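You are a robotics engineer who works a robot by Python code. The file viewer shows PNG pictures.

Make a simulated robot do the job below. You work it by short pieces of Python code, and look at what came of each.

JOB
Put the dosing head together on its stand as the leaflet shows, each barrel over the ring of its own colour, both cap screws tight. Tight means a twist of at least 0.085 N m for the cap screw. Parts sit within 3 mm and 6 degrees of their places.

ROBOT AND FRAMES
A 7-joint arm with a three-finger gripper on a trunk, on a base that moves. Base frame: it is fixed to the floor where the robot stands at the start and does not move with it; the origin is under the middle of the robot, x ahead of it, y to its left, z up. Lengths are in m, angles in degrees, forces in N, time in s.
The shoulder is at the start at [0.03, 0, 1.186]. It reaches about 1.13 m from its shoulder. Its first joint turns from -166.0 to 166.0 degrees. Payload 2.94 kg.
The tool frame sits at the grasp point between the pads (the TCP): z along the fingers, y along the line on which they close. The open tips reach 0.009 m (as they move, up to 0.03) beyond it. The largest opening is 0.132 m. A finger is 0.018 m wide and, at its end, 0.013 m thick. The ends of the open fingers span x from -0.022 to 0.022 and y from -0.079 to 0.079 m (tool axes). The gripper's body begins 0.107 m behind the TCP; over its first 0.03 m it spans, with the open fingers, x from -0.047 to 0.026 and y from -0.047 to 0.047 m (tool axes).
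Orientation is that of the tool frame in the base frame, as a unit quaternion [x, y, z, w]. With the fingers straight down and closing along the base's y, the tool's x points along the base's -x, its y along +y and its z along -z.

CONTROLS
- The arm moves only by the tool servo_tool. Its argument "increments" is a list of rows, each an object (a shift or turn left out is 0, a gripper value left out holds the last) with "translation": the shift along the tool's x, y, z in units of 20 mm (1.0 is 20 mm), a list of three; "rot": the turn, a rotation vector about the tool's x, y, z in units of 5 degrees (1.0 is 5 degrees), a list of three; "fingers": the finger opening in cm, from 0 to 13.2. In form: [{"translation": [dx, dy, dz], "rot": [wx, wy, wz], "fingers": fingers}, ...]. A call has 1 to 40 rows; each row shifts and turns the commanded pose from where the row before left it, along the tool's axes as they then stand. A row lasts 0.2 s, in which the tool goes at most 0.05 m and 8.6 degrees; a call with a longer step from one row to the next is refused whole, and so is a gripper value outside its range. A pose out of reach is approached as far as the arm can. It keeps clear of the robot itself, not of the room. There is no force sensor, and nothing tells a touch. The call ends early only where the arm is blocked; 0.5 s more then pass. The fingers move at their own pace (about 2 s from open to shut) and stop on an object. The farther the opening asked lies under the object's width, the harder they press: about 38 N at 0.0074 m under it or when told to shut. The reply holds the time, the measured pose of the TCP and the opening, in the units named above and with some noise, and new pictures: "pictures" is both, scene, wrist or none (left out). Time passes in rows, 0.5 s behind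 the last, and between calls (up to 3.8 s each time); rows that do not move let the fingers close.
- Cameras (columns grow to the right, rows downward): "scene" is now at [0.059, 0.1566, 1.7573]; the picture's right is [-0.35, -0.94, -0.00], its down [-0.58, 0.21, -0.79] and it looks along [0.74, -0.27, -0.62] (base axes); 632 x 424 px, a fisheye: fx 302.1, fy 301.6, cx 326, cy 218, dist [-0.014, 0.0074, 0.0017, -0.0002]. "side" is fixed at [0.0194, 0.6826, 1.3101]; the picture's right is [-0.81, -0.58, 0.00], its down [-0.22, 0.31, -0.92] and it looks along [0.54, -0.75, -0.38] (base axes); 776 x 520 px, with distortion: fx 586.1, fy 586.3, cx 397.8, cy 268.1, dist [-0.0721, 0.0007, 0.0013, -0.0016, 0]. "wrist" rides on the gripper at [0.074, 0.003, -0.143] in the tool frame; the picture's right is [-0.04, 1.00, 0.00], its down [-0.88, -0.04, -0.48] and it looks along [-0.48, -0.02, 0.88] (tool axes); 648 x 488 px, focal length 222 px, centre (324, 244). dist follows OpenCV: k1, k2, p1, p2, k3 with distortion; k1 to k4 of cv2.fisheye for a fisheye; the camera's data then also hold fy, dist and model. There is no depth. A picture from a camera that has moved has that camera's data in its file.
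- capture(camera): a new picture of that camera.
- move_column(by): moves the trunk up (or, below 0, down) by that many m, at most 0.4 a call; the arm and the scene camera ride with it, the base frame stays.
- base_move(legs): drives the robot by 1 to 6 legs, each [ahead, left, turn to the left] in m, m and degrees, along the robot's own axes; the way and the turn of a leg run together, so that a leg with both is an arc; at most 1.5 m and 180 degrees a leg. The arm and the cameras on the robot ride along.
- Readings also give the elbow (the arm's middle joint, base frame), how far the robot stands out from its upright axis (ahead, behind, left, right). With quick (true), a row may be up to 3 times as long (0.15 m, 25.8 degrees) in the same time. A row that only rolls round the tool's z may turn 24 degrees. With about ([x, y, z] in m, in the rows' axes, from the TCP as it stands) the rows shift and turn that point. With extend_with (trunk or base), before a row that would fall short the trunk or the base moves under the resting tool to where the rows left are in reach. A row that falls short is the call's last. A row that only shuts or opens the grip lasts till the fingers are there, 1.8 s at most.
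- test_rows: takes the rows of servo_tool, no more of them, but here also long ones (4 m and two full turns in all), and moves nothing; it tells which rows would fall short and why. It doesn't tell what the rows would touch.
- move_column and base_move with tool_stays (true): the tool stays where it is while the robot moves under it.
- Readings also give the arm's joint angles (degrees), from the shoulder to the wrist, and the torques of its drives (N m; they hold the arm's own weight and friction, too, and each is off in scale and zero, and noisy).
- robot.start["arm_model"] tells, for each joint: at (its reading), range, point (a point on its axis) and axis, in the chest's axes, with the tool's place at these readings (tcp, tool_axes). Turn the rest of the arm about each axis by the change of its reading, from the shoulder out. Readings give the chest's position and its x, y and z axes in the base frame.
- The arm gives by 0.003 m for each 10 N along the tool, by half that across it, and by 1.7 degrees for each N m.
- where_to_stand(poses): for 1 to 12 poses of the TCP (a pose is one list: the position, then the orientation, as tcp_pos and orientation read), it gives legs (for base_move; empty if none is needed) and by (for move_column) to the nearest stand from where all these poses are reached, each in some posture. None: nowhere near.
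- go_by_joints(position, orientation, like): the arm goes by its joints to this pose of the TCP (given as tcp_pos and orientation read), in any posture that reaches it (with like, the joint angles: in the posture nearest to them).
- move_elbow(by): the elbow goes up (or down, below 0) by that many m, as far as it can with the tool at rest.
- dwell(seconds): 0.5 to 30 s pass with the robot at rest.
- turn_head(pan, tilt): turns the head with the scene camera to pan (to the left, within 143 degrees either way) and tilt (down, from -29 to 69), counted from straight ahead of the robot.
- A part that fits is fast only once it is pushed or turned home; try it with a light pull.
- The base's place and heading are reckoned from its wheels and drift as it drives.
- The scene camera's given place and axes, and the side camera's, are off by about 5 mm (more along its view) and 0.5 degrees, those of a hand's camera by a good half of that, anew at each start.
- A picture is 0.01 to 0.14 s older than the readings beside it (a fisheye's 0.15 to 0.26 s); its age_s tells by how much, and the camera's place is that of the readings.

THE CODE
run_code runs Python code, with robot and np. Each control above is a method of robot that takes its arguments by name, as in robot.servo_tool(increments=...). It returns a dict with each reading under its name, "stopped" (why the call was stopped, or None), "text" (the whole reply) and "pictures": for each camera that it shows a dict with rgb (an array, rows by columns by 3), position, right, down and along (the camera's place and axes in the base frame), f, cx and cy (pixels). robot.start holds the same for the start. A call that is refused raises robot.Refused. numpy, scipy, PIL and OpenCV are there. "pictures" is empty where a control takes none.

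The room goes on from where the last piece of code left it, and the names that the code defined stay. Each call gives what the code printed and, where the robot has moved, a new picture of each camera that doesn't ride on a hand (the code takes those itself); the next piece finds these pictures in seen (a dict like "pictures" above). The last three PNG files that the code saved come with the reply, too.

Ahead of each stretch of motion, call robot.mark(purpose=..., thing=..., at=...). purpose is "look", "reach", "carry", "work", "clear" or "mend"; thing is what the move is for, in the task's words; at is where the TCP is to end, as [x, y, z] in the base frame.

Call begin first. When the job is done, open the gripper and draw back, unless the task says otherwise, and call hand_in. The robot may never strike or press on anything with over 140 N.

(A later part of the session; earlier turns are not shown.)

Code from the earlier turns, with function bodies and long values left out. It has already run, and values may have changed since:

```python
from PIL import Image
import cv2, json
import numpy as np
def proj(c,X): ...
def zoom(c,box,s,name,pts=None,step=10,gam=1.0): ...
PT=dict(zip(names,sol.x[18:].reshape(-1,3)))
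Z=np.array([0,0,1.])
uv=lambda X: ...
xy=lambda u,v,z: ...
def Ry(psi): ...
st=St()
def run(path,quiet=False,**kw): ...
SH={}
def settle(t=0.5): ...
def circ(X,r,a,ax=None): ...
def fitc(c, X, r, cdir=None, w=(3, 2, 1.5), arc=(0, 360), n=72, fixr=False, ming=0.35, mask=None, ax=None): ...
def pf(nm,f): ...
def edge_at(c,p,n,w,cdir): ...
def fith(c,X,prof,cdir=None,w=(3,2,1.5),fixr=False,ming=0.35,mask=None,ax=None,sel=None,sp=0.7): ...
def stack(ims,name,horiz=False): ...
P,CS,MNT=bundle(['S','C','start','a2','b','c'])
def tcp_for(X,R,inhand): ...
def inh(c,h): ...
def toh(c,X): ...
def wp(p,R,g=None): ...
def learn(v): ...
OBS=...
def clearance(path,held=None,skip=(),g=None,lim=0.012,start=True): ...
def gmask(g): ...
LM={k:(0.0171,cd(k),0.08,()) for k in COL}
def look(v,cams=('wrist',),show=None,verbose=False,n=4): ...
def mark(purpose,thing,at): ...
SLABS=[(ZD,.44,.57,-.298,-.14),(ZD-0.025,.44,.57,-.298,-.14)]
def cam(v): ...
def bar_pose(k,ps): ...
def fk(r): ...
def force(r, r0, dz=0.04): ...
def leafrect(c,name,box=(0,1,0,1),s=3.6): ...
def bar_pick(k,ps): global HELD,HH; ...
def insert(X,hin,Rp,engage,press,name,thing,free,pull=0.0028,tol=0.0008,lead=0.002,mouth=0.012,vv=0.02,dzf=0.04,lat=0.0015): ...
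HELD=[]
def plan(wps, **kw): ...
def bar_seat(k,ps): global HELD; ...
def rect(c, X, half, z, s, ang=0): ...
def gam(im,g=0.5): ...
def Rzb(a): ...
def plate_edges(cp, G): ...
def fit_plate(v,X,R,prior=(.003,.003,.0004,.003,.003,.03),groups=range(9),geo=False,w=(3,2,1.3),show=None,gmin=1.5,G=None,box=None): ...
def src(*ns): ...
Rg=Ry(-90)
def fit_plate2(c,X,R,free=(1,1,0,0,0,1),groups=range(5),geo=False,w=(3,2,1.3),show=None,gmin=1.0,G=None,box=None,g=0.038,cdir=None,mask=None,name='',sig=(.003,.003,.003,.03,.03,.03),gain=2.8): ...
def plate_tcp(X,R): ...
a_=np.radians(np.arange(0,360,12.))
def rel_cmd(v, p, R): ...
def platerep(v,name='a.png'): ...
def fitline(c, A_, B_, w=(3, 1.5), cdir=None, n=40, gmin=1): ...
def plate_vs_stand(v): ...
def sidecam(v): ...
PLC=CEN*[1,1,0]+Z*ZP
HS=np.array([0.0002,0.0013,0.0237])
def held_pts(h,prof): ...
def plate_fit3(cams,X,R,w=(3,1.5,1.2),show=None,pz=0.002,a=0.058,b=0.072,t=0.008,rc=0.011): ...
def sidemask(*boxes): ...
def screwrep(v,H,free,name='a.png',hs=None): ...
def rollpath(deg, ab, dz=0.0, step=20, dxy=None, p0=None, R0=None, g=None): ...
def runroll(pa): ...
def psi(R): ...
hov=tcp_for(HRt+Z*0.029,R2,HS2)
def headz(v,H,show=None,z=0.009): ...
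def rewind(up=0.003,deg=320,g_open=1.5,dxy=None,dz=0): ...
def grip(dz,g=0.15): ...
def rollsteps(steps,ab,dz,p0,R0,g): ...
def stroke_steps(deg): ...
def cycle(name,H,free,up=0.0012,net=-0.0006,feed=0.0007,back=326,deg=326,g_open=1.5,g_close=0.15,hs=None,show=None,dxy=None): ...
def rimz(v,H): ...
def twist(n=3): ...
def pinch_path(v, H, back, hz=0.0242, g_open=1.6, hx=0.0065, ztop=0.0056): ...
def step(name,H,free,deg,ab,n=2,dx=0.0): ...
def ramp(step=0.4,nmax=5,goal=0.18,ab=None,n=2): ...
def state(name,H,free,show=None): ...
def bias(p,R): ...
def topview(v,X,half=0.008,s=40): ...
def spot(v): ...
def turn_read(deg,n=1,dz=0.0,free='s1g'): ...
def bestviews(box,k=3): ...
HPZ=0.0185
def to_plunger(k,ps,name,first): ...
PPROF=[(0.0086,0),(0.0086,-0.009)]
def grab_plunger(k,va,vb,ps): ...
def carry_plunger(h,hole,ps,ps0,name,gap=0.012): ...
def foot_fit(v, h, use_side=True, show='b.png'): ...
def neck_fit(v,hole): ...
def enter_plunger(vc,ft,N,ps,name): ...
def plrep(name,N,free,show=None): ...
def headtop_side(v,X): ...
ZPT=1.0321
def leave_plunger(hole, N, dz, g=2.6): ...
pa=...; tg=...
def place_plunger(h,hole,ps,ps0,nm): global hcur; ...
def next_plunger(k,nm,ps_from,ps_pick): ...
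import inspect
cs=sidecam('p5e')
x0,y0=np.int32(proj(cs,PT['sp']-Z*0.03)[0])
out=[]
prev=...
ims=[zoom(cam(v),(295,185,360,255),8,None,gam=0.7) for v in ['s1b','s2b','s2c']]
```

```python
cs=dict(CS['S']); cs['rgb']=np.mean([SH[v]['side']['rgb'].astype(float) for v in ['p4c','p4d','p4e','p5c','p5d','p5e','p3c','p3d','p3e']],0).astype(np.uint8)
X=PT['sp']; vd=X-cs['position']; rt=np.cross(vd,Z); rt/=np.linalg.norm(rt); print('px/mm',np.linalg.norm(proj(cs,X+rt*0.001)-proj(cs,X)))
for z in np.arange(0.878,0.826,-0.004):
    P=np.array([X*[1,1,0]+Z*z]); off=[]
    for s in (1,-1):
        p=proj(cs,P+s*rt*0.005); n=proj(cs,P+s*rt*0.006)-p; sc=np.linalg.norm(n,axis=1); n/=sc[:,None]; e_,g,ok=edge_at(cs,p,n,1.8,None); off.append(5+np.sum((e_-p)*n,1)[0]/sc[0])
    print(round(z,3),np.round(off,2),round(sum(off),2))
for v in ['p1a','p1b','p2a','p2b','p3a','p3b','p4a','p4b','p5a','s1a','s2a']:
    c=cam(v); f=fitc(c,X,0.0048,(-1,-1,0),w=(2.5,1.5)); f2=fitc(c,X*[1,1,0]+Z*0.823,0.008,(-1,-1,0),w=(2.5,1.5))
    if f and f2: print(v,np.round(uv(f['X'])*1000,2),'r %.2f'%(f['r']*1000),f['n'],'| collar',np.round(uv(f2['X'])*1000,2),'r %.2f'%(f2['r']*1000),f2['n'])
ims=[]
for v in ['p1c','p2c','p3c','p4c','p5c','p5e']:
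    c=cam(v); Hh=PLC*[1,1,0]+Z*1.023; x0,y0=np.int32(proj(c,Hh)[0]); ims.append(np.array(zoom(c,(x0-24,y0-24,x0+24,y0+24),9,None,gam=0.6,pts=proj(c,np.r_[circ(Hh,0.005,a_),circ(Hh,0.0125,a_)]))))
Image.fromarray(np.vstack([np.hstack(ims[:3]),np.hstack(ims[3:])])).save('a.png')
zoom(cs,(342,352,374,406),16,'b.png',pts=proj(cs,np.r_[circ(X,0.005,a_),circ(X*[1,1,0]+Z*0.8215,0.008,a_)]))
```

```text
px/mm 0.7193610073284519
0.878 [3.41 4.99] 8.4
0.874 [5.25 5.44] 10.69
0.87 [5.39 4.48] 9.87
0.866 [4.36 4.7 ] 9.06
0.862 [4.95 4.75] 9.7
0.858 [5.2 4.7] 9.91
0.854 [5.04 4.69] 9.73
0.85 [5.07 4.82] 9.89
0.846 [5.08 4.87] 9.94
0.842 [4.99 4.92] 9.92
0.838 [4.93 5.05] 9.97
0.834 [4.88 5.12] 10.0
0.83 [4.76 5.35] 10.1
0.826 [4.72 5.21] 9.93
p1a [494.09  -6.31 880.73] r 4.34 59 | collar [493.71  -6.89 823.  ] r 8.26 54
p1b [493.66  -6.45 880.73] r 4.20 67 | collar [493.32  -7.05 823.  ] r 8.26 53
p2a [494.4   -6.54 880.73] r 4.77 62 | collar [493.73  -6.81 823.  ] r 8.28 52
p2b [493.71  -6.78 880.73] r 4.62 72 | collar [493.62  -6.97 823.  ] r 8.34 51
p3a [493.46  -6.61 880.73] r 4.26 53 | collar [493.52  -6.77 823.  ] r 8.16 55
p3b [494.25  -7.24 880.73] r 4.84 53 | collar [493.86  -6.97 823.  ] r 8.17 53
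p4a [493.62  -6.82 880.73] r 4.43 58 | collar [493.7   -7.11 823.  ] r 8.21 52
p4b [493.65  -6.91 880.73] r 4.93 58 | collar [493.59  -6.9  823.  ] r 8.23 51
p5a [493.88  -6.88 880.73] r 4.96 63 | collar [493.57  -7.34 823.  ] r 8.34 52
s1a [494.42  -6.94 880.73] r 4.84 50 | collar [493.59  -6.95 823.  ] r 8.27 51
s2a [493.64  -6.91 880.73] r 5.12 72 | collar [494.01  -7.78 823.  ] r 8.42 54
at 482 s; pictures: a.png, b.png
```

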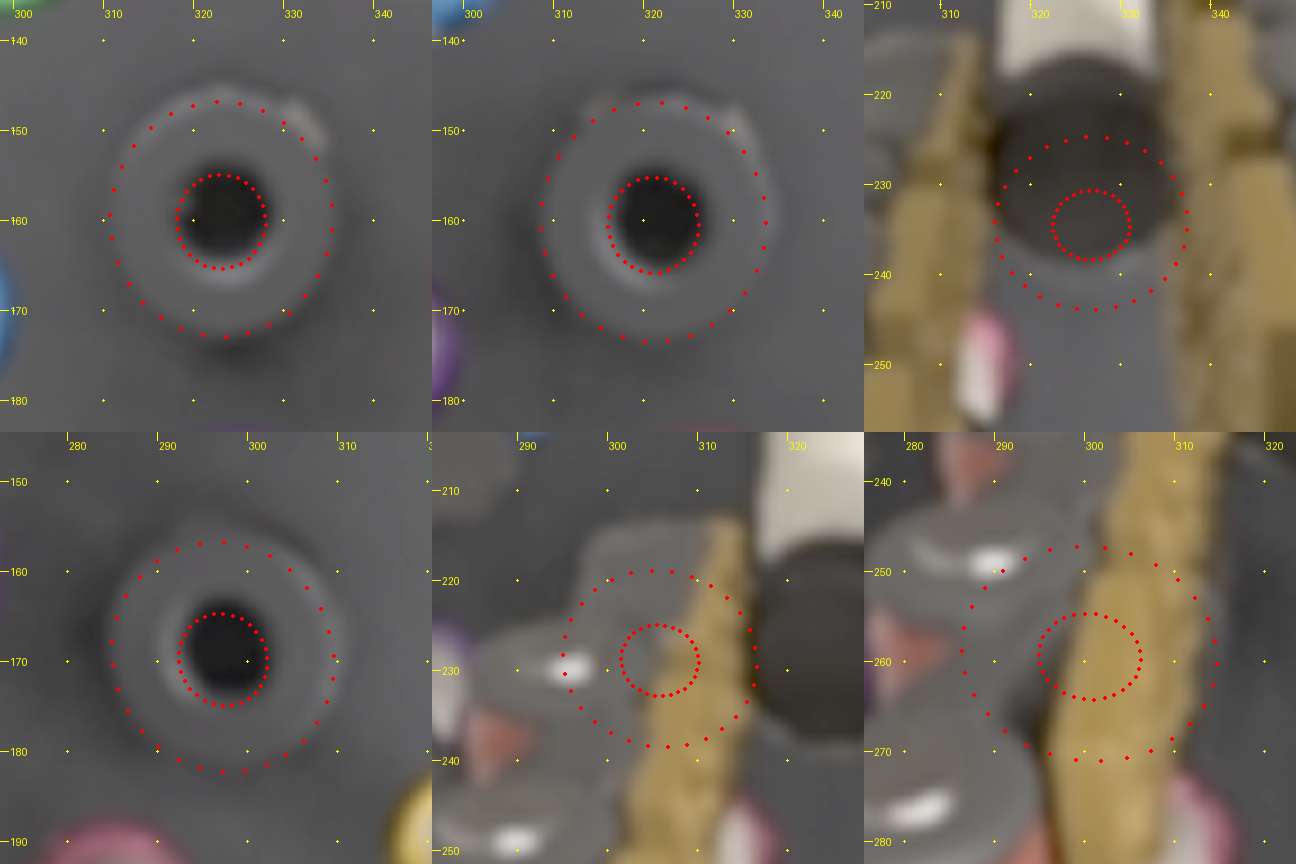

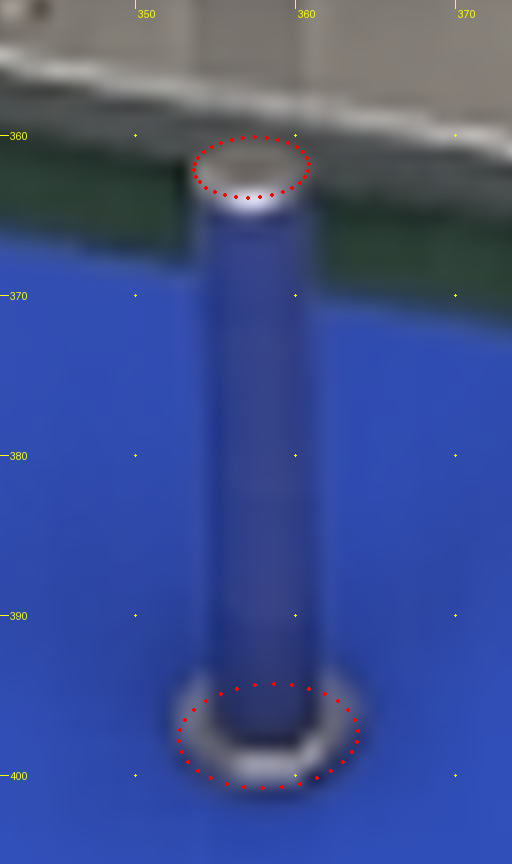

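```python
leave_plunger('hg',N5,0.0037,2.5)
SPT=xy(0.49365,-0.0069,0.8807); PS=10; Rg=Ry(PS); HS=0.005
tg=tcp_for(SPT,Rg,[0,0.0008,HS]); hov=tg+Z*0.034
pa=plan([(st.p+Z*0.032,None,None),wp(xy(0.478,-0.12,1.085),Ry(3)),wp(xy(0.492,-0.035,1.02),Ry(8)),wp(hov+Z*0.04,Rg,2.5),wp(hov,Rg,2.5)],v=0.22,w=41,blend=0.02)
s=clearance(pa,lim=0.02); assert min([v[0] for v in s.values()]+[99])>2
mark('reach','spindle',tg); run(pa); settle(); c=look('spa',('wrist','side'),n=8); learn('spa')
f=fitc(c,SPT,0.0048,(-1,-1,0),w=(2.5,1.5)); pf('top',f); f2=fitc(c,SPT*[1,1,0]+Z*0.823,0.0082,(-1,-1,0),w=(2.5,1.5)); pf('collar',f2)
cs=sidecam('spa'); tops=np.array([OBS['pl'+k][1]*[1,1,0]+Z*ZPT for k in ['hv','hp','hb','hy','hg']])
stack([zoom(c,(295,165,360,245),10,None,pts=np.r_[f['e'],f2['e']],gam=0.7),zoom(cs,(350,195,445,295),8,None,gam=0.7,pts=proj(cs,np.concatenate([circ(t,0.0086,a_[::3]) for t in tops])))],'a.png',True)
```

```text
Traceback (most recent call last):
  File "code163", line 1, in <module>
    leave_plunger('hg',N5,0.0037,2.5)
                       ^^
NameError: name 'N5' is not defined
at 482 s; pictures: none, as the robot has not moved
```

```python
N5=neck_fit('p5c','hg')['X']
leave_plunger('hg',N5,0.0037,2.5)
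SPT=xy(0.49365,-0.0069,0.8807); PS=10; Rg=Ry(PS); HS=0.005
tg=tcp_for(SPT,Rg,[0,0.0008,HS]); hov=tg+Z*0.034
pa=plan([(st.p+Z*0.032,None,None),wp(xy(0.478,-0.12,1.085),Ry(3)),wp(xy(0.492,-0.035,1.02),Ry(8)),wp(hov+Z*0.04,Rg,2.5),wp(hov,Rg,2.5)],v=0.22,w=41,blend=0.02)
s=clearance(pa,lim=0.02); assert min([v[0] for v in s.values()]+[99])>1
mark('reach','spindle',tg); run(pa); settle(); c=look('spa',('wrist','side'),n=8); learn('spa')
f=fitc(c,SPT,0.0048,(-1,-1,0),w=(2.5,1.5)); pf('top',f); f2=fitc(c,SPT*[1,1,0]+Z*0.823,0.0082,(-1,-1,0),w=(2.5,1.5)); pf('collar',f2)
cs=sidecam('spa'); tops=np.array([OBS['pl'+k][1]*[1,1,0]+Z*ZPT for k in ['hv','hp','hb','hy','hg']])
stack([zoom(c,(295,165,360,245),10,None,pts=np.r_[f['e'],f2['e']],gam=0.7),zoom(cs,(350,195,445,295),8,None,gam=0.7,pts=proj(cs,np.concatenate([circ(t,0.0086,a_[::3]) for t in tops])))],'a.png',True)
```

```text
neck [1.03 1.03 0.  ] r 10.18 77 0.2 vs ring [ 0.17 -0.07]
  clearance {'plhg': (np.float64(2.5), 0), 'plhb': (np.float64(9.7), 0), 'platehub': (np.float64(10.8), 0), 'sp': (np.float64(11.6), 9), 'plhy': (np.float64(12.1), 0), 'scL': (np.float64(17.8), 0)} rows 10
t=485.5 uvz [492.9  -7.  920.6] err [-0.9  0.7  0.9] rot [ 0.11 -0.12  0.2 ] gap 0.0244 q [-52.5, 4.5, 41.9, 105.5, 0.2, 27.7, 25.1] tq [-0.16, -20.42, -19.11, -7.69, -0.09, -0.28, 0.05] 
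t=486.0 uvz [492.9  -7.2 920.5] err [-0.9  0.5  0.8] rot [ 0.11 -0.12  0.2 ] gap 0.0244 q [-52.4, 4.5, 41.9, 105.5, 0.2, 27.7, 25.1] tq [0.0, -20.53, -19.56, -7.58, -0.16, -0.21, 0.13] 
loc spa [492.58  -7.35 919.58] corr [-0.36 -0.12 -0.92] [-0.03 -0.   -0.2 ] sd [0.19 0.22 0.46] tilt [0.12 0.08] res 0.48
  seen ['Th1', 'Th2', 'Th3', 'Th5', 'Th4']
  off [-2.27  2.07 -0.96] [-0.08  0.11  0.33] pred [-1.05  1.73 -0.84]
top [493.86  -7.06 880.7 ] r=5.18 rms=0.12 n=54 px=[325.15 220.33]
collar [494.11  -6.91 823.  ] r=8.35 rms=0.14 n=50 px=[325.1  200.24]
at 486 s; pictures: scene, side, a.png
```

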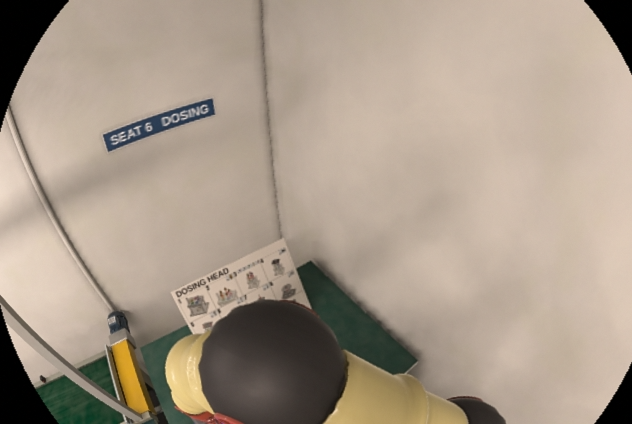

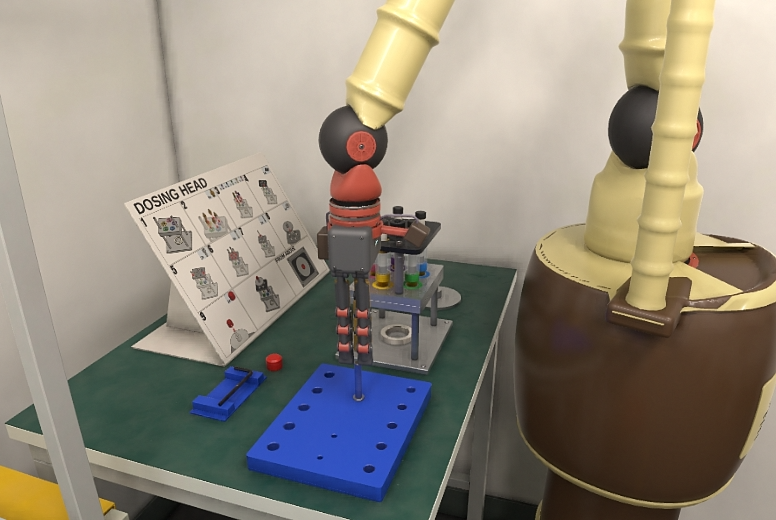

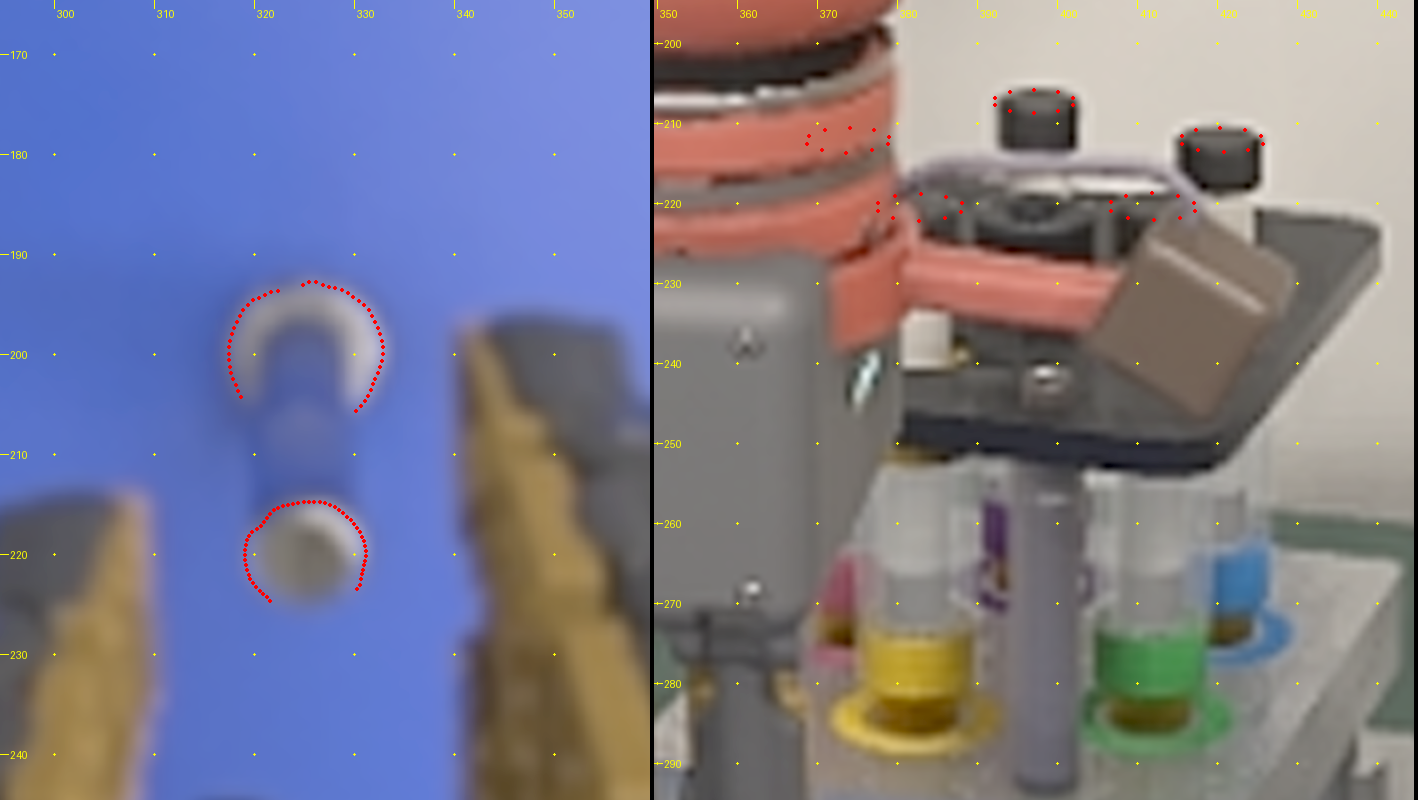

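```python
SPT=xy(0.4939,-0.0069,0.8807)
tg=tcp_for(SPT,Rg,[-0.0003,0.0012,HS]); q,Q=rel_cmd('spa',tg,Rg); q1,Q1,_=wp(tg,Rg); q=(q+q1)/2
pa=plan([(q+Z*0.007,Q1,2.5),(q,Q1,2.5)],v=0.06)+[(q,Q1,0.35)]*2; clearance(pa[:-2],lim=0.008)
mark('reach','spindle',tg); run(pa); LM.pop('sp'); OBS.pop('sp'); c=look('spb',('wrist','side'),n=8)
print('force',force(st.last,SH['spa']['r']))
gm=cv2.erode(gmask(st.last['finger_gap']),np.ones((3,3),np.uint8))
f2=fitc(c,SPT*[1,1,0]+Z*0.823,0.0083,(-1,-1,0),w=(2.5,1.5),fixr=True,arc=[(PS+180-100,PS+180+100)],mask=lambda e:gm[np.int32(e[:,1]+.5),np.int32(e[:,0]+.5)]==0); pf('collar',f2)
print('top in hand',toh(c,SPT)*1000,'collar',toh(c,SPT*[1,1,0]+Z*0.823)*1000, toh(c,f2['X'])*1000 if f2 else None)
cs=sidecam('spb')
stack([zoom(c,(300,185,350,260),11,None,pts=np.r_[proj(c,circ(SPT,0.005,a_)),proj(c,circ(SPT*[1,1,0]+Z*0.823,0.008,a_))],gam=0.7),zoom(cs,(335,335,385,410),11,None,gam=0.7)],'a.png',True)
```

```text
clearance {'sp': (np.float64(6.0), 4)} rows 5
t=488.6 uvz [493.1  -8.3 887.9] err [-0.9 -0.1  2.1] rot [ 0.   -0.    0.09] gap 0.0076 q [-52.3, 7.8, 43.8, 104.0, 0.2, 24.2, 25.0] tq [-0.31, -21.87, -19.7, -6.76, -0.09, -0.19, 0.09] 
loc spb [492.73  -7.74 887.82] corr [-0.38  0.6  -0.08] [ 0.01  0.01 -0.01] sd [0.23 0.28 0.61] tilt [-0.01  0.01] res 0.24
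  seen ['Th1']
force [ 0.7 -0.2 -1.2]
collar [494.26  -6.51 823.  ] r=8.30 rms=0.18 n=20 px=[326.06 210.52]
top in hand [-1.2972  0.6235  7.1198] collar [-1.301   0.611  64.8198] [-1.7283  0.932  64.8198]
at 489 s; pictures: scene, side, a.png
```

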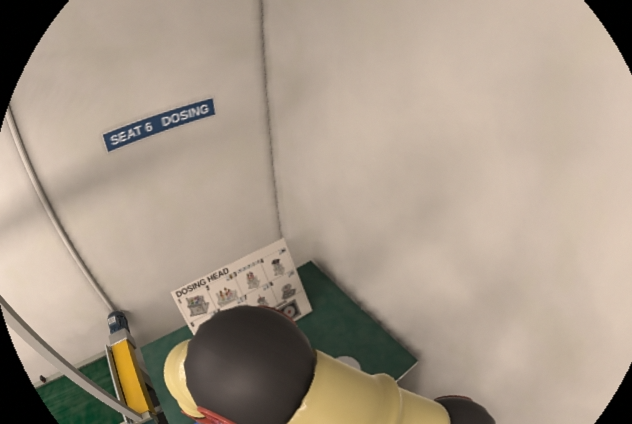

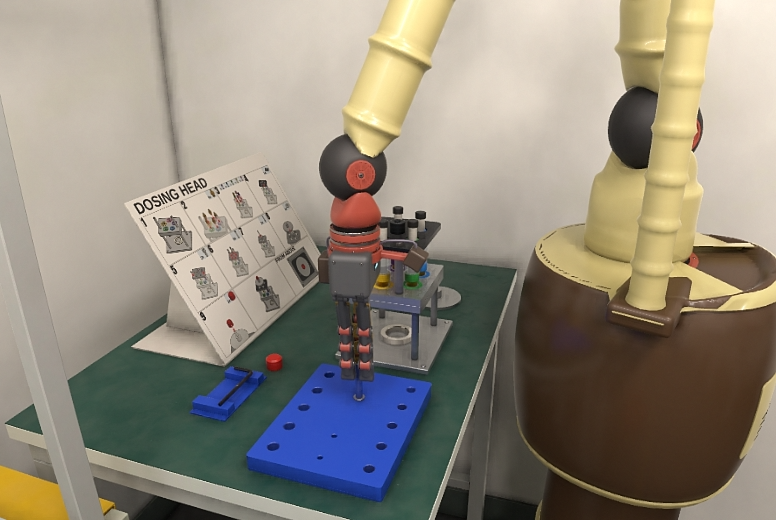

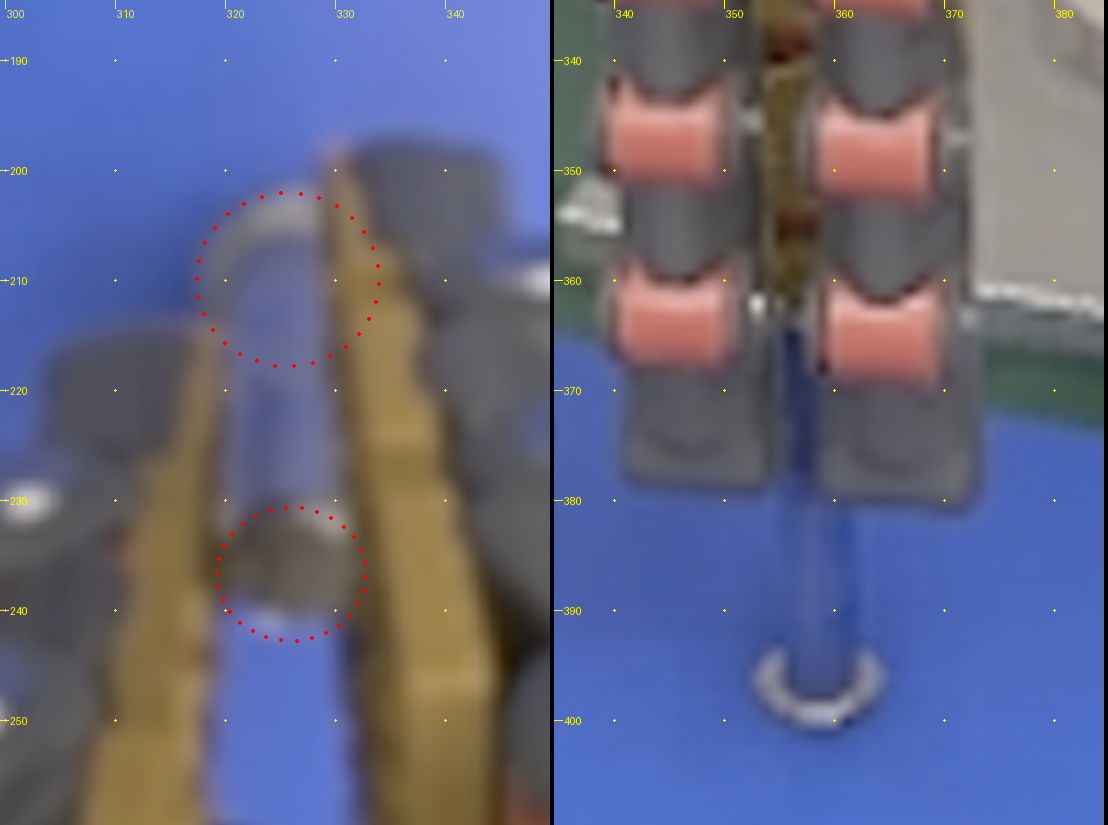

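```python
hs=np.array([-0.0006,0.0008,0.0071]); HUB=PLC*[1,1,0]+Z*1.023; Rp=Ry(10)
hp_=held_pts(hs,[(0.005,z) for z in np.linspace(0,0.081,12)]+[(0.008,0.058),(0.008,0.060)])
hov=tcp_for(HUB+Z*(0.081+0.011),Rp,hs); uh,vh,_=uv(hov); print(uv(hov))
wps=[(st.p+Z*0.04,None,None),wp(xy(0.495,-0.03,1.04),Rp),wp(xy(0.498,-0.125,1.148),Rp),wp(hov*[1,1,0]+Z*1.148,Rp),wp(hov,Rp)]
pa=plan(wps,v=0.22,w=41,blend=0.018); s=clearance(pa,held=hp_,g=0.008,lim=0.02,skip=('tray','table')); assert min([v[0] for v in s.values()]+[99])>7
mark('carry','spindle',tcp_for(HUB+Z*0.060,Rp,hs)); run(pa); settle(); HELD[:]=[hp_]
c=look('spc',('wrist','side'),n=10); learn('spc'); cs=sidecam('spc')
mp=np.array([inh(c,hs+[0,0,d]) for d in (0,0.059,0.075,0.08)])
x0,y0=np.int32(proj(cs,HUB)[0])
stack([zoom(c,(300,175,350,255),11,None,pts=np.r_[proj(c,mp),proj(c,circ(HUB,0.0125,a_))],gam=0.6),zoom(cs,(x0-25,y0-60,x0+25,y0+20),11,None,gam=0.7,pts=np.r_[proj(cs,mp),proj(cs,circ(HUB,0.0125,a_))])],'a.png',True)
zoom(c,(0,40,648,440),2.2,'b.png',step=50)
```

```text
[ 0.5042 -0.2189  1.1221]
  clearance {'platehub': (np.float64(10.8), 11)} rows 12
t=491.5 uvz [ 503.3 -218.8 1122.6] err [-0.8  0.1  0.5] rot [ 0.11 -0.12  0.09] gap 0.0072 q [-24.0, -17.4, 29.1, 115.9, 0.2, 52.1, -3.3] tq [-0.29, -12.54, -17.66, -11.41, -0.19, -0.22, 0.14] 
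t=492.0 uvz [ 503.6 -219.  1122.5] err [-0.6 -0.   0.4] rot [-0.01 -0.11  0.09] gap 0.0072 q [-24.0, -17.3, 29.1, 115.9, 0.1, 52.1, -3.2] tq [0.04, -12.57, -17.61, -11.11, -0.11, -0.12, 0.1] 
loc spc [ 502.88 -218.67 1122.98] corr [-0.72  0.31  0.48] [ 0.03  0.09 -0.15] sd [0.66 0.48 0.36] tilt [0.03 0.02] res 0.37
  seen ['dtop', 'Th1', 'Th2', 'Th3', 'Th5', 'Th4']
  off [-1.42  1.78  0.54] [-0.2   0.17  0.24] pred [-0.14  1.5  -0.33]
at 492 s; pictures: scene, side, a.png, b.png
```

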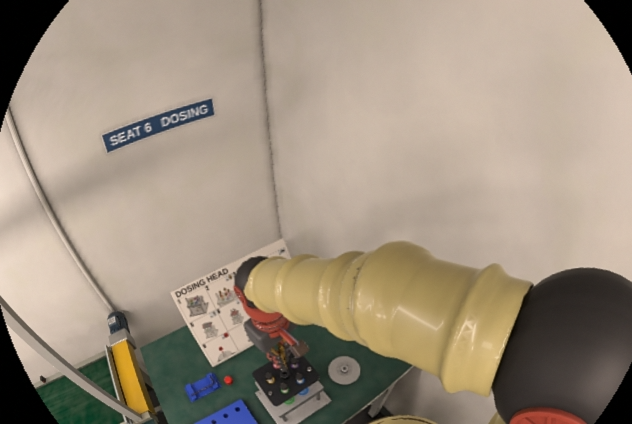

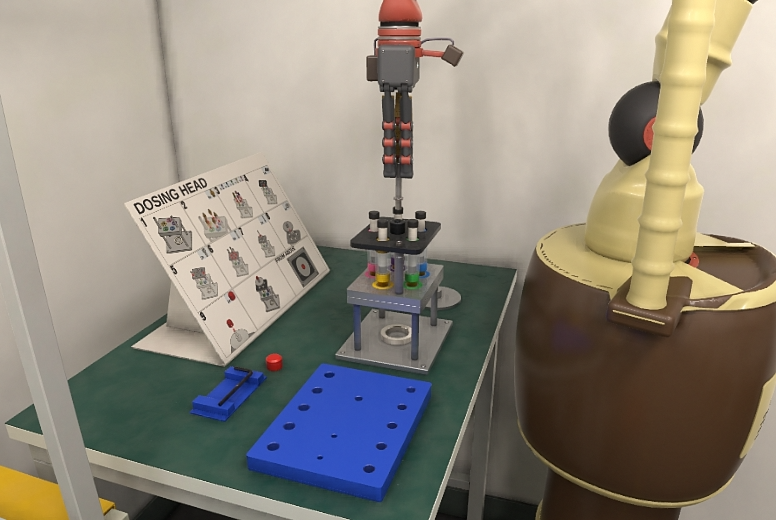

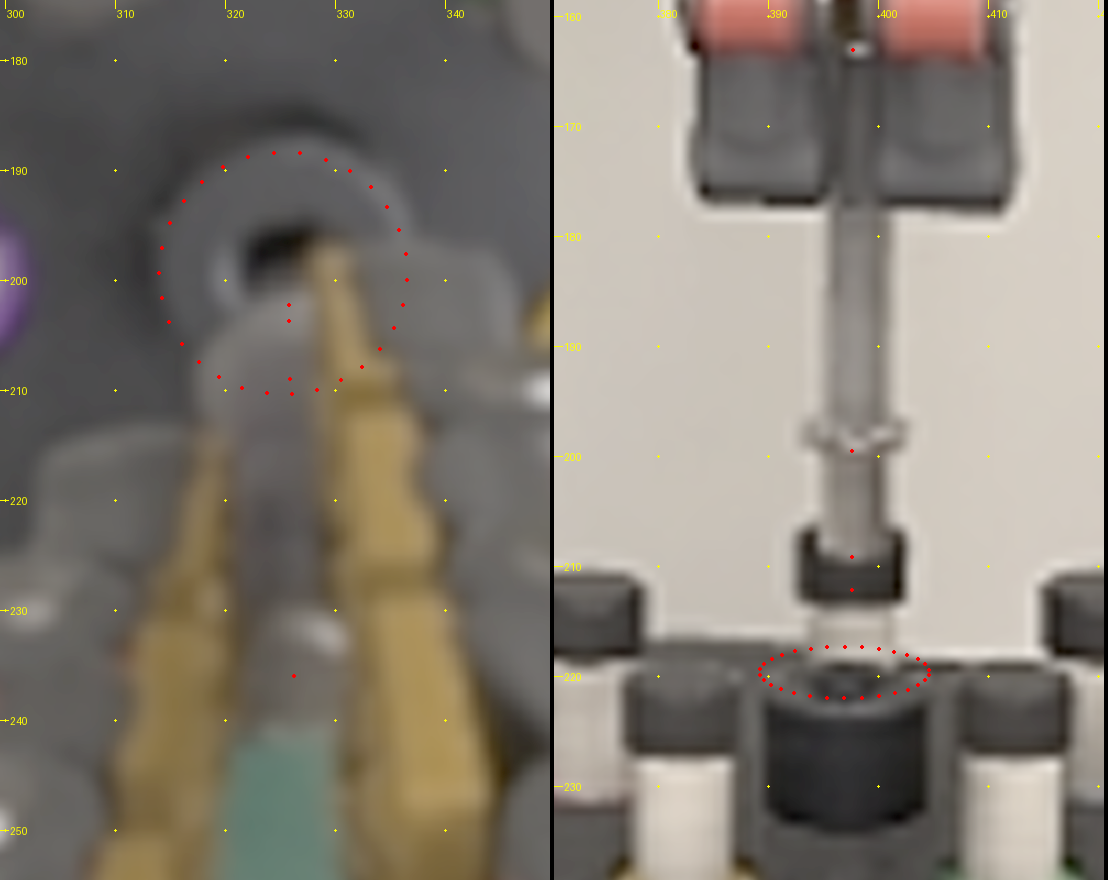

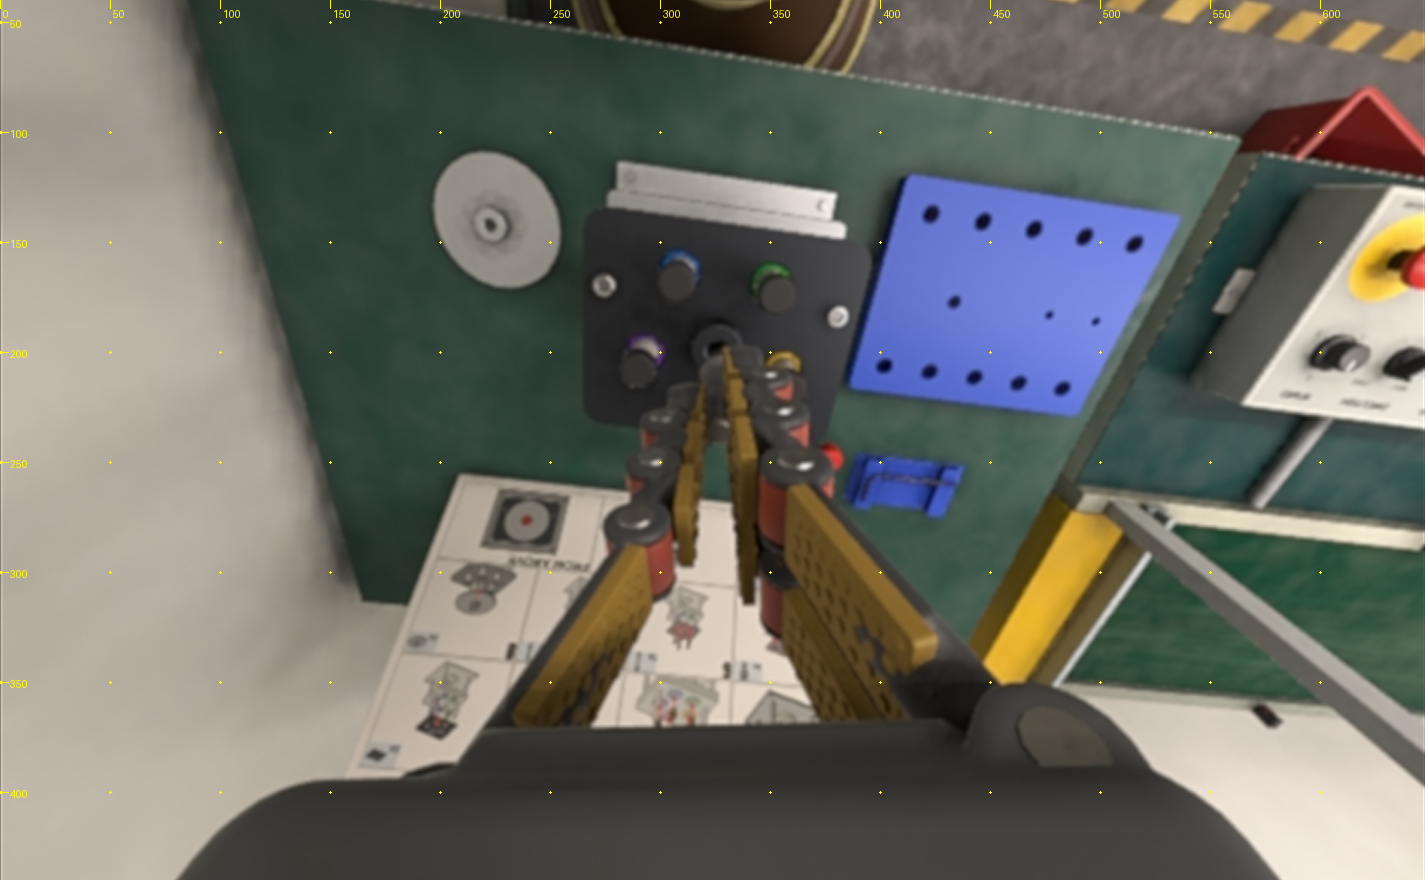

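```python
c=cam('spc'); cs=sidecam('spc')
def side_off(cs,P,r_,cd,w=2):
    vd=P[0]-cs['position']; rt=np.cross(vd,Z); rt/=np.linalg.norm(rt); off=[]
    for s in (1,-1):
        p=proj(cs,P+s*rt*r_); n=proj(cs,P+s*rt*(r_+.001))-p; sc=np.linalg.norm(n,axis=1); n/=sc[:,None]; e_,g,ok=edge_at(cs,p,n,w,cd); off.append(np.sum((e_-p)*n,1)/sc)
    return (off[0]-off[1])/2,(off[0]+off[1])/2+r_*1000,rt
ds=np.r_[np.arange(0.028,0.053,0.003),0.063,0.065,0.067]
o1,r1,rt=side_off(cs,np.array([inh(c,hs+[0,0,d]) for d in ds]),0.005,(1,1,1)); print('spindle right offset',np.round(o1,2),'r',np.round(r1,2),'rt in uv',uv(rt))
o2,r2,_=side_off(cs,np.array([HUB*[1,1,0]+Z*z for z in np.arange(1.006,1.017,0.002)]),0.0125,(1,1,1)); print('hub right offset',np.round(o2,2),'r',np.round(r2,2))
print('model: foot - hub along right',(inh(c,hs+[0,0,0.074])-HUB)@rt*1000, 'uv',uv(inh(c,hs+[0,0,0.074])-HUB)*1000)
# hub height from earlier wrist views
rays=[]
for v in ['p1c','p2c','p4c','p1d','p2d','p4d','s2a','s1c','s2c','s1g','p4e','p2e','p1e','s1p']:
    cc=cam(v); f=fitc(cc,HUB-Z*0.004,0.005,(1,1,1),w=(2.5,1.5)); 
    if f: print(v,np.round(uv(f['X'])*1000,2),round(f['r']*1000,2),f['n'],round(f['rms'],2),'cam',np.round(uv(cc['position']-HUB)*1000))
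for k in ['hv','hb','hg']:
    X=OBS['pl'+k][1]*[1,1,0]+Z*ZPT; f=fith(c,X,PPROF,None,w=(2.5,1.5)); print(k,np.round(uv(f['X']-X)*1000,2),round(f['r']*1000,2),f['n'],round(f['rms'],2))
gm=cv2.erode(gmask(st.last['finger_gap']),np.ones((3,3),np.uint8))
fc=fitc(c,inh(c,hs+[0,0,0.057]),0.0081,(-1,-1,-1),w=(2,1.5),fixr=True,arc=[(PS+180-20,PS+180+100)],n=144); print('collar in hand',toh(c,fc['X'])*1000,fc['n'],fc['rms'])
fb=fitc(c,HUB-Z*0.004,0.005,(1,1,1),w=(2,1.5),fixr=True,arc=[(PS+180-10,PS+180+95)],n=144); print('bore',uv(fb['X'])*1000,fb['n'],fb['rms'])
im=np.clip((c['rgb'].astype(float)-10)*2.2,0,255).astype(np.uint8)
stack([zoom(im,(305,180,345,245),14,None,pts=np.r_[fc['e'],fb['e']]),zoom(im,(305,180,345,245),14,None,pts=np.r_[proj(c,circ(inh(c,hs+[0,0,0.057]),0.008,a_)),proj(c,circ(inh(c,hs+[0,0,0.0015]),0.005,a_)),proj(c,circ(HUB-Z*0.0024,0.0125,a_)),proj(c,circ(HUB-Z*0.004,0.005,a_))])],'a.png',True)
```

```text
spindle right offset [1.03 0.88 0.85 0.7  0.59 0.43 0.51 0.5  0.63 0.19 0.24 0.22] r [4.76 4.6  4.58 4.85 4.98 4.82 4.72 4.83 4.8  4.76 4.74 4.79] rt in uv [-0.9512 -0.3087  0.    ]
hub right offset [0.2  0.22 0.19 0.12 0.13 0.09] r [12.22 12.21 12.21 12.24 12.22 12.23]
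model: foot - hub along right 1.0893770037191703 uv [-1.2433  0.3021 18.8773]
p1c [ 504.78 -217.44 1019.  ] 5.41 65 0.12 cam [ -8.  32. 239.]
p2c [ 504.4  -217.41 1019.  ] 5.42 69 0.15 cam [-32.   9. 234.]
p4c [ 503.93 -218.27 1019.  ] 5.34 72 0.15 cam [-50.   5. 234.]
p1d [ 504.54 -217.46 1019.  ] 5.5 57 0.15 cam [ -8.  29. 215.]
p2d [ 504.82 -217.28 1019.  ] 5.29 69 0.2 cam [-33.  10. 217.]
p4d [ 504.73 -218.5  1019.  ] 4.78 59 0.17 cam [-56.   4. 216.]
s1c [ 504.8  -218.32 1019.  ] 5.01 59 0.22 cam [ 49.  53. 178.]
s2c [ 504.55 -216.96 1019.  ] 5.59 72 0.11 cam [ 46. -89. 174.]
s1g [ 504.59 -217.12 1019.  ] 5.84 55 0.21 cam [  7.  -5. 163.]
p4e [ 504.34 -218.72 1019.  ] 5.34 67 0.14 cam [-55.   4. 167.]
p2e [ 504.51 -217.61 1019.  ] 5.61 62 0.18 cam [-31.   9. 168.]
p1e [ 504.92 -217.55 1019.  ] 5.51 53 0.17 cam [ -8.  31. 176.]
s1p [ 505.   -218.25 1019.  ] 5.12 60 0.24 cam [-90.  35. 150.]
hv [ 0.04 -0.46  0.  ] 8.98 65 0.21
hb [0.16 1.34 0.  ] 8.08 63 0.27
hg [-1.17  0.11  0.  ] 7.85 53 0.21
collar in hand [-0.333   0.8761 64.0999] 38 0.20376337850841467
bore [ 505.3786 -217.5361 1019.    ] 42 0.07849899141463056
at 492 s; pictures: a.png
```

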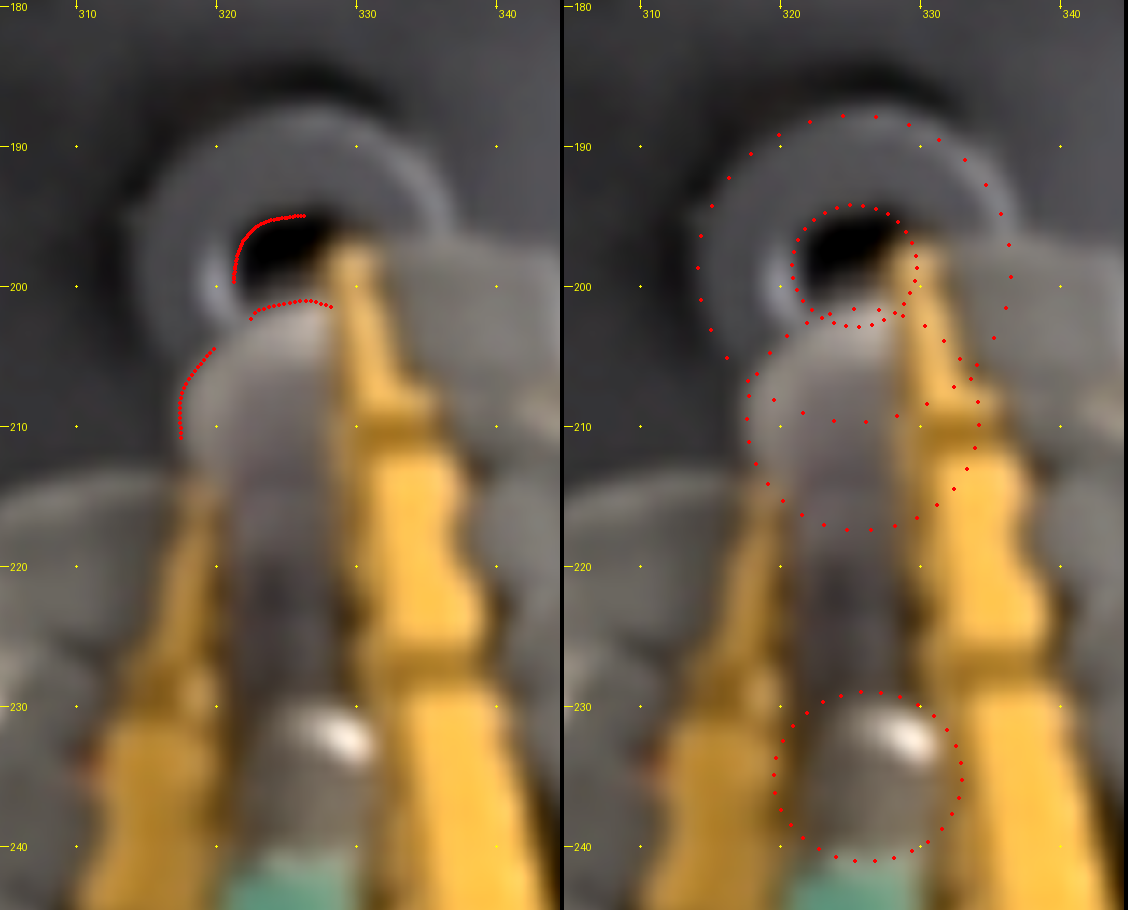

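```python
HUB=xy(0.5046,-0.2179,1.0206); hs=np.array([-0.0005,0.00085,0.0071]); fs=hs+[-0.0001,0,0.074]
tg=tcp_for(HUB-Z*0.007,Rp,fs); q,Q=rel_cmd('spc',tg,Rp); q1,Q1,_=wp(tg,Rp); print(uv(q-q1)*1000); q=(q+q1)/2
mark('work','spindle',tg-Z*0.009)
pa=plan([(q+Z*0.012,Q1,None)],v=0.045); pa+=plan([(q,Q1,None)],v=0.022,p0=pa[-1][0],R_0=Q1,ease=False); run(pa)
c=look('spd',('wrist','side'),n=4); e=uv(inh(c,fs)-HUB); F=force(st.last,SH['spc']['r']); print('foot - mouth',e*1000,'force',F)
cs=sidecam('spd'); x0,y0=np.int32(proj(cs,HUB)[0])
stack([zoom(c,(300,175,350,255),11,None,gam=0.6),zoom(cs,(x0-25,y0-60,x0+25,y0+20),11,None,gam=0.7)],'a.png',True)
```

```text
[ 0.7218 -0.1473 -0.4907]
t=493.6 uvz [ 504.3 -218.4 1097.1] err [-0.2  0.5  2.6] rot [-0.01 -0.11  0.09] gap 0.0072 q [-24.0, -15.9, 31.0, 116.2, 0.0, 48.4, -3.2] tq [-0.63, -10.64, -16.44, -10.37, -0.05, -0.47, 0.1] 
loc spd [ 504.29 -218.54 1097.38] corr [-0.03 -0.17  0.28] [-0.01  0.01 -0.17] sd [0.37 0.41 0.32] tilt [ 0.1  -0.01] res 0.25
  seen ['dtop', 'Th1', 'Th2', 'Th3', 'Th5', 'Th4']
foot - mouth [ 0.2784  0.2809 -4.3144] force [-1.1 -0.6  4.2]
at 494 s; pictures: scene, side, a.png
```

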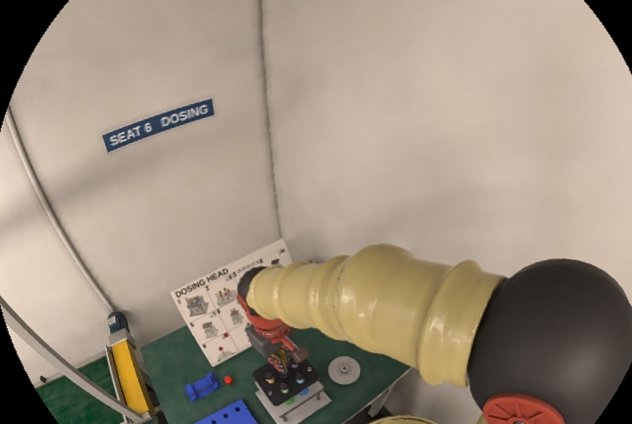

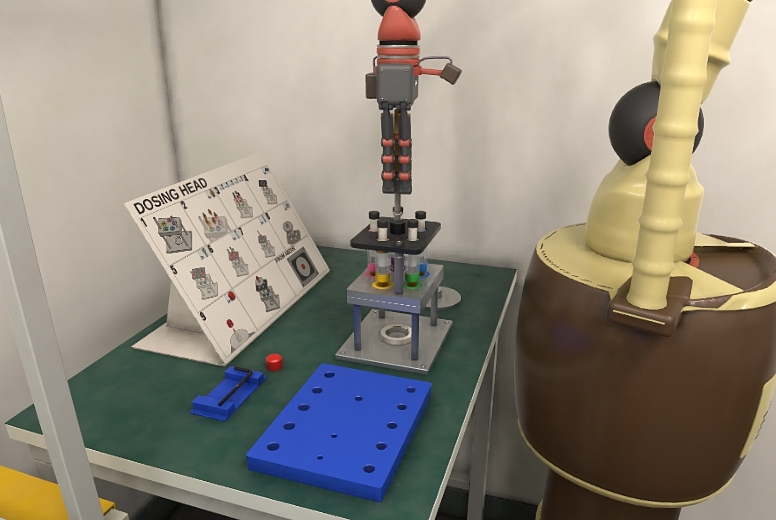

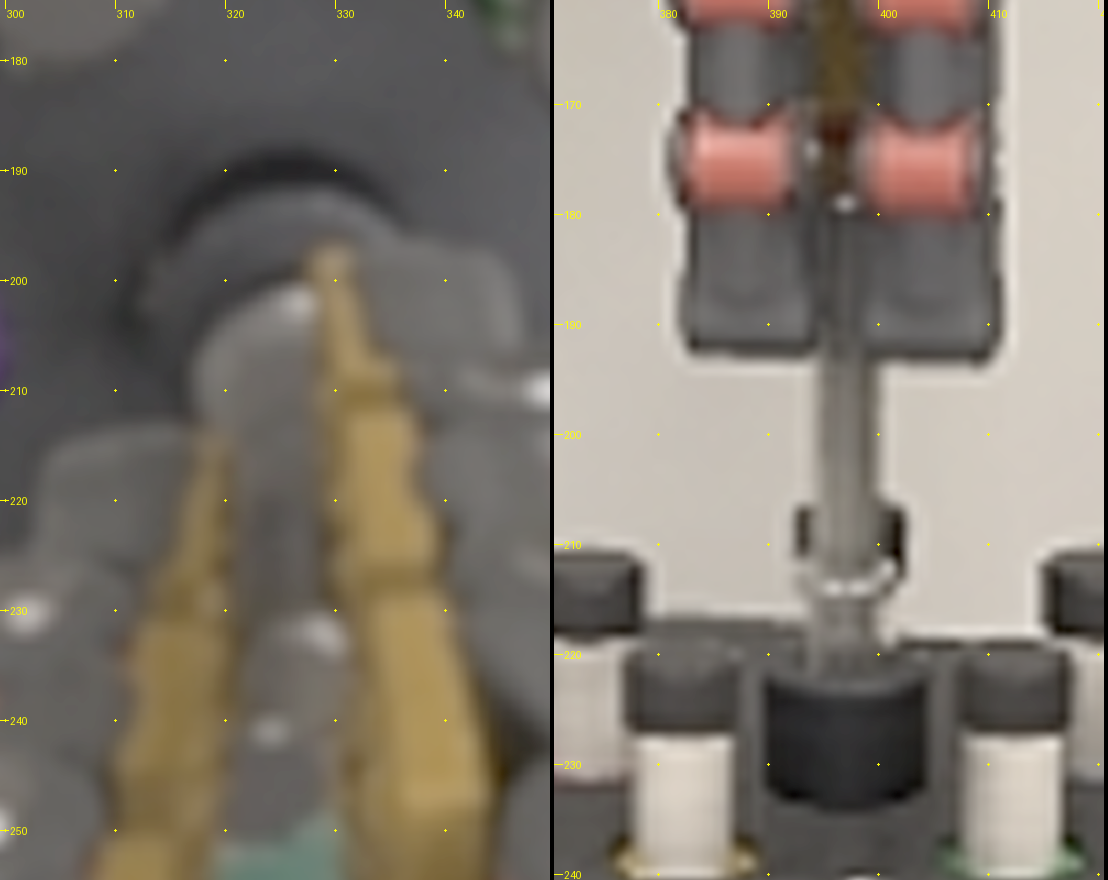

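```python
def sprep(name,free='spc',show='a.png'):
    c=look(name,('wrist','side'),n=6); top=inh(c,hs); F=force(st.last,SH[free]['r']); print('  top',np.round(uv(top-HUB*[1,1,0])*1000,2),'force',F,'gap',st.last['finger_gap'])
    cs=sidecam(name); x0,y0=np.int32(proj(cs,HUB)[0]); stack([zoom(c,(300,175,350,255),11,None,gam=0.6),zoom(cs,(x0-25,y0-60,x0+25,y0+20),11,None,gam=0.7)],show,True); return top,F
run(plan([(st.p-Z*0.0145,None,None)],v=0.025)); top,F=sprep('spe')
```

```text
t=495.1 uvz [ 505.1 -219.2 1085.5] err [ 0.6 -0.3  5.5] rot [-0.02 -0.12  0.08] gap 0.0072 q [-24.0, -15.1, 31.8, 116.2, 0.0, 47.0, -3.2] tq [-0.5, -8.72, -12.75, -7.06, 0.07, -0.99, 0.14] 
loc spe [ 505.09 -218.93 1086.69] corr [0.   0.32 1.19] [ 0.02  0.01 -0.15] sd [0.36 0.44 0.3 ] tilt [0.1  0.01] res 0.37
  seen ['dtop', 'Th1', 'Th2', 'Th3', 'Th5', 'Th4']
  top [   0.85   -0.11 1079.59] force [-2.4 -1.1 14. ] gap 0.0072
at 495 s; pictures: scene, side, a.png
```

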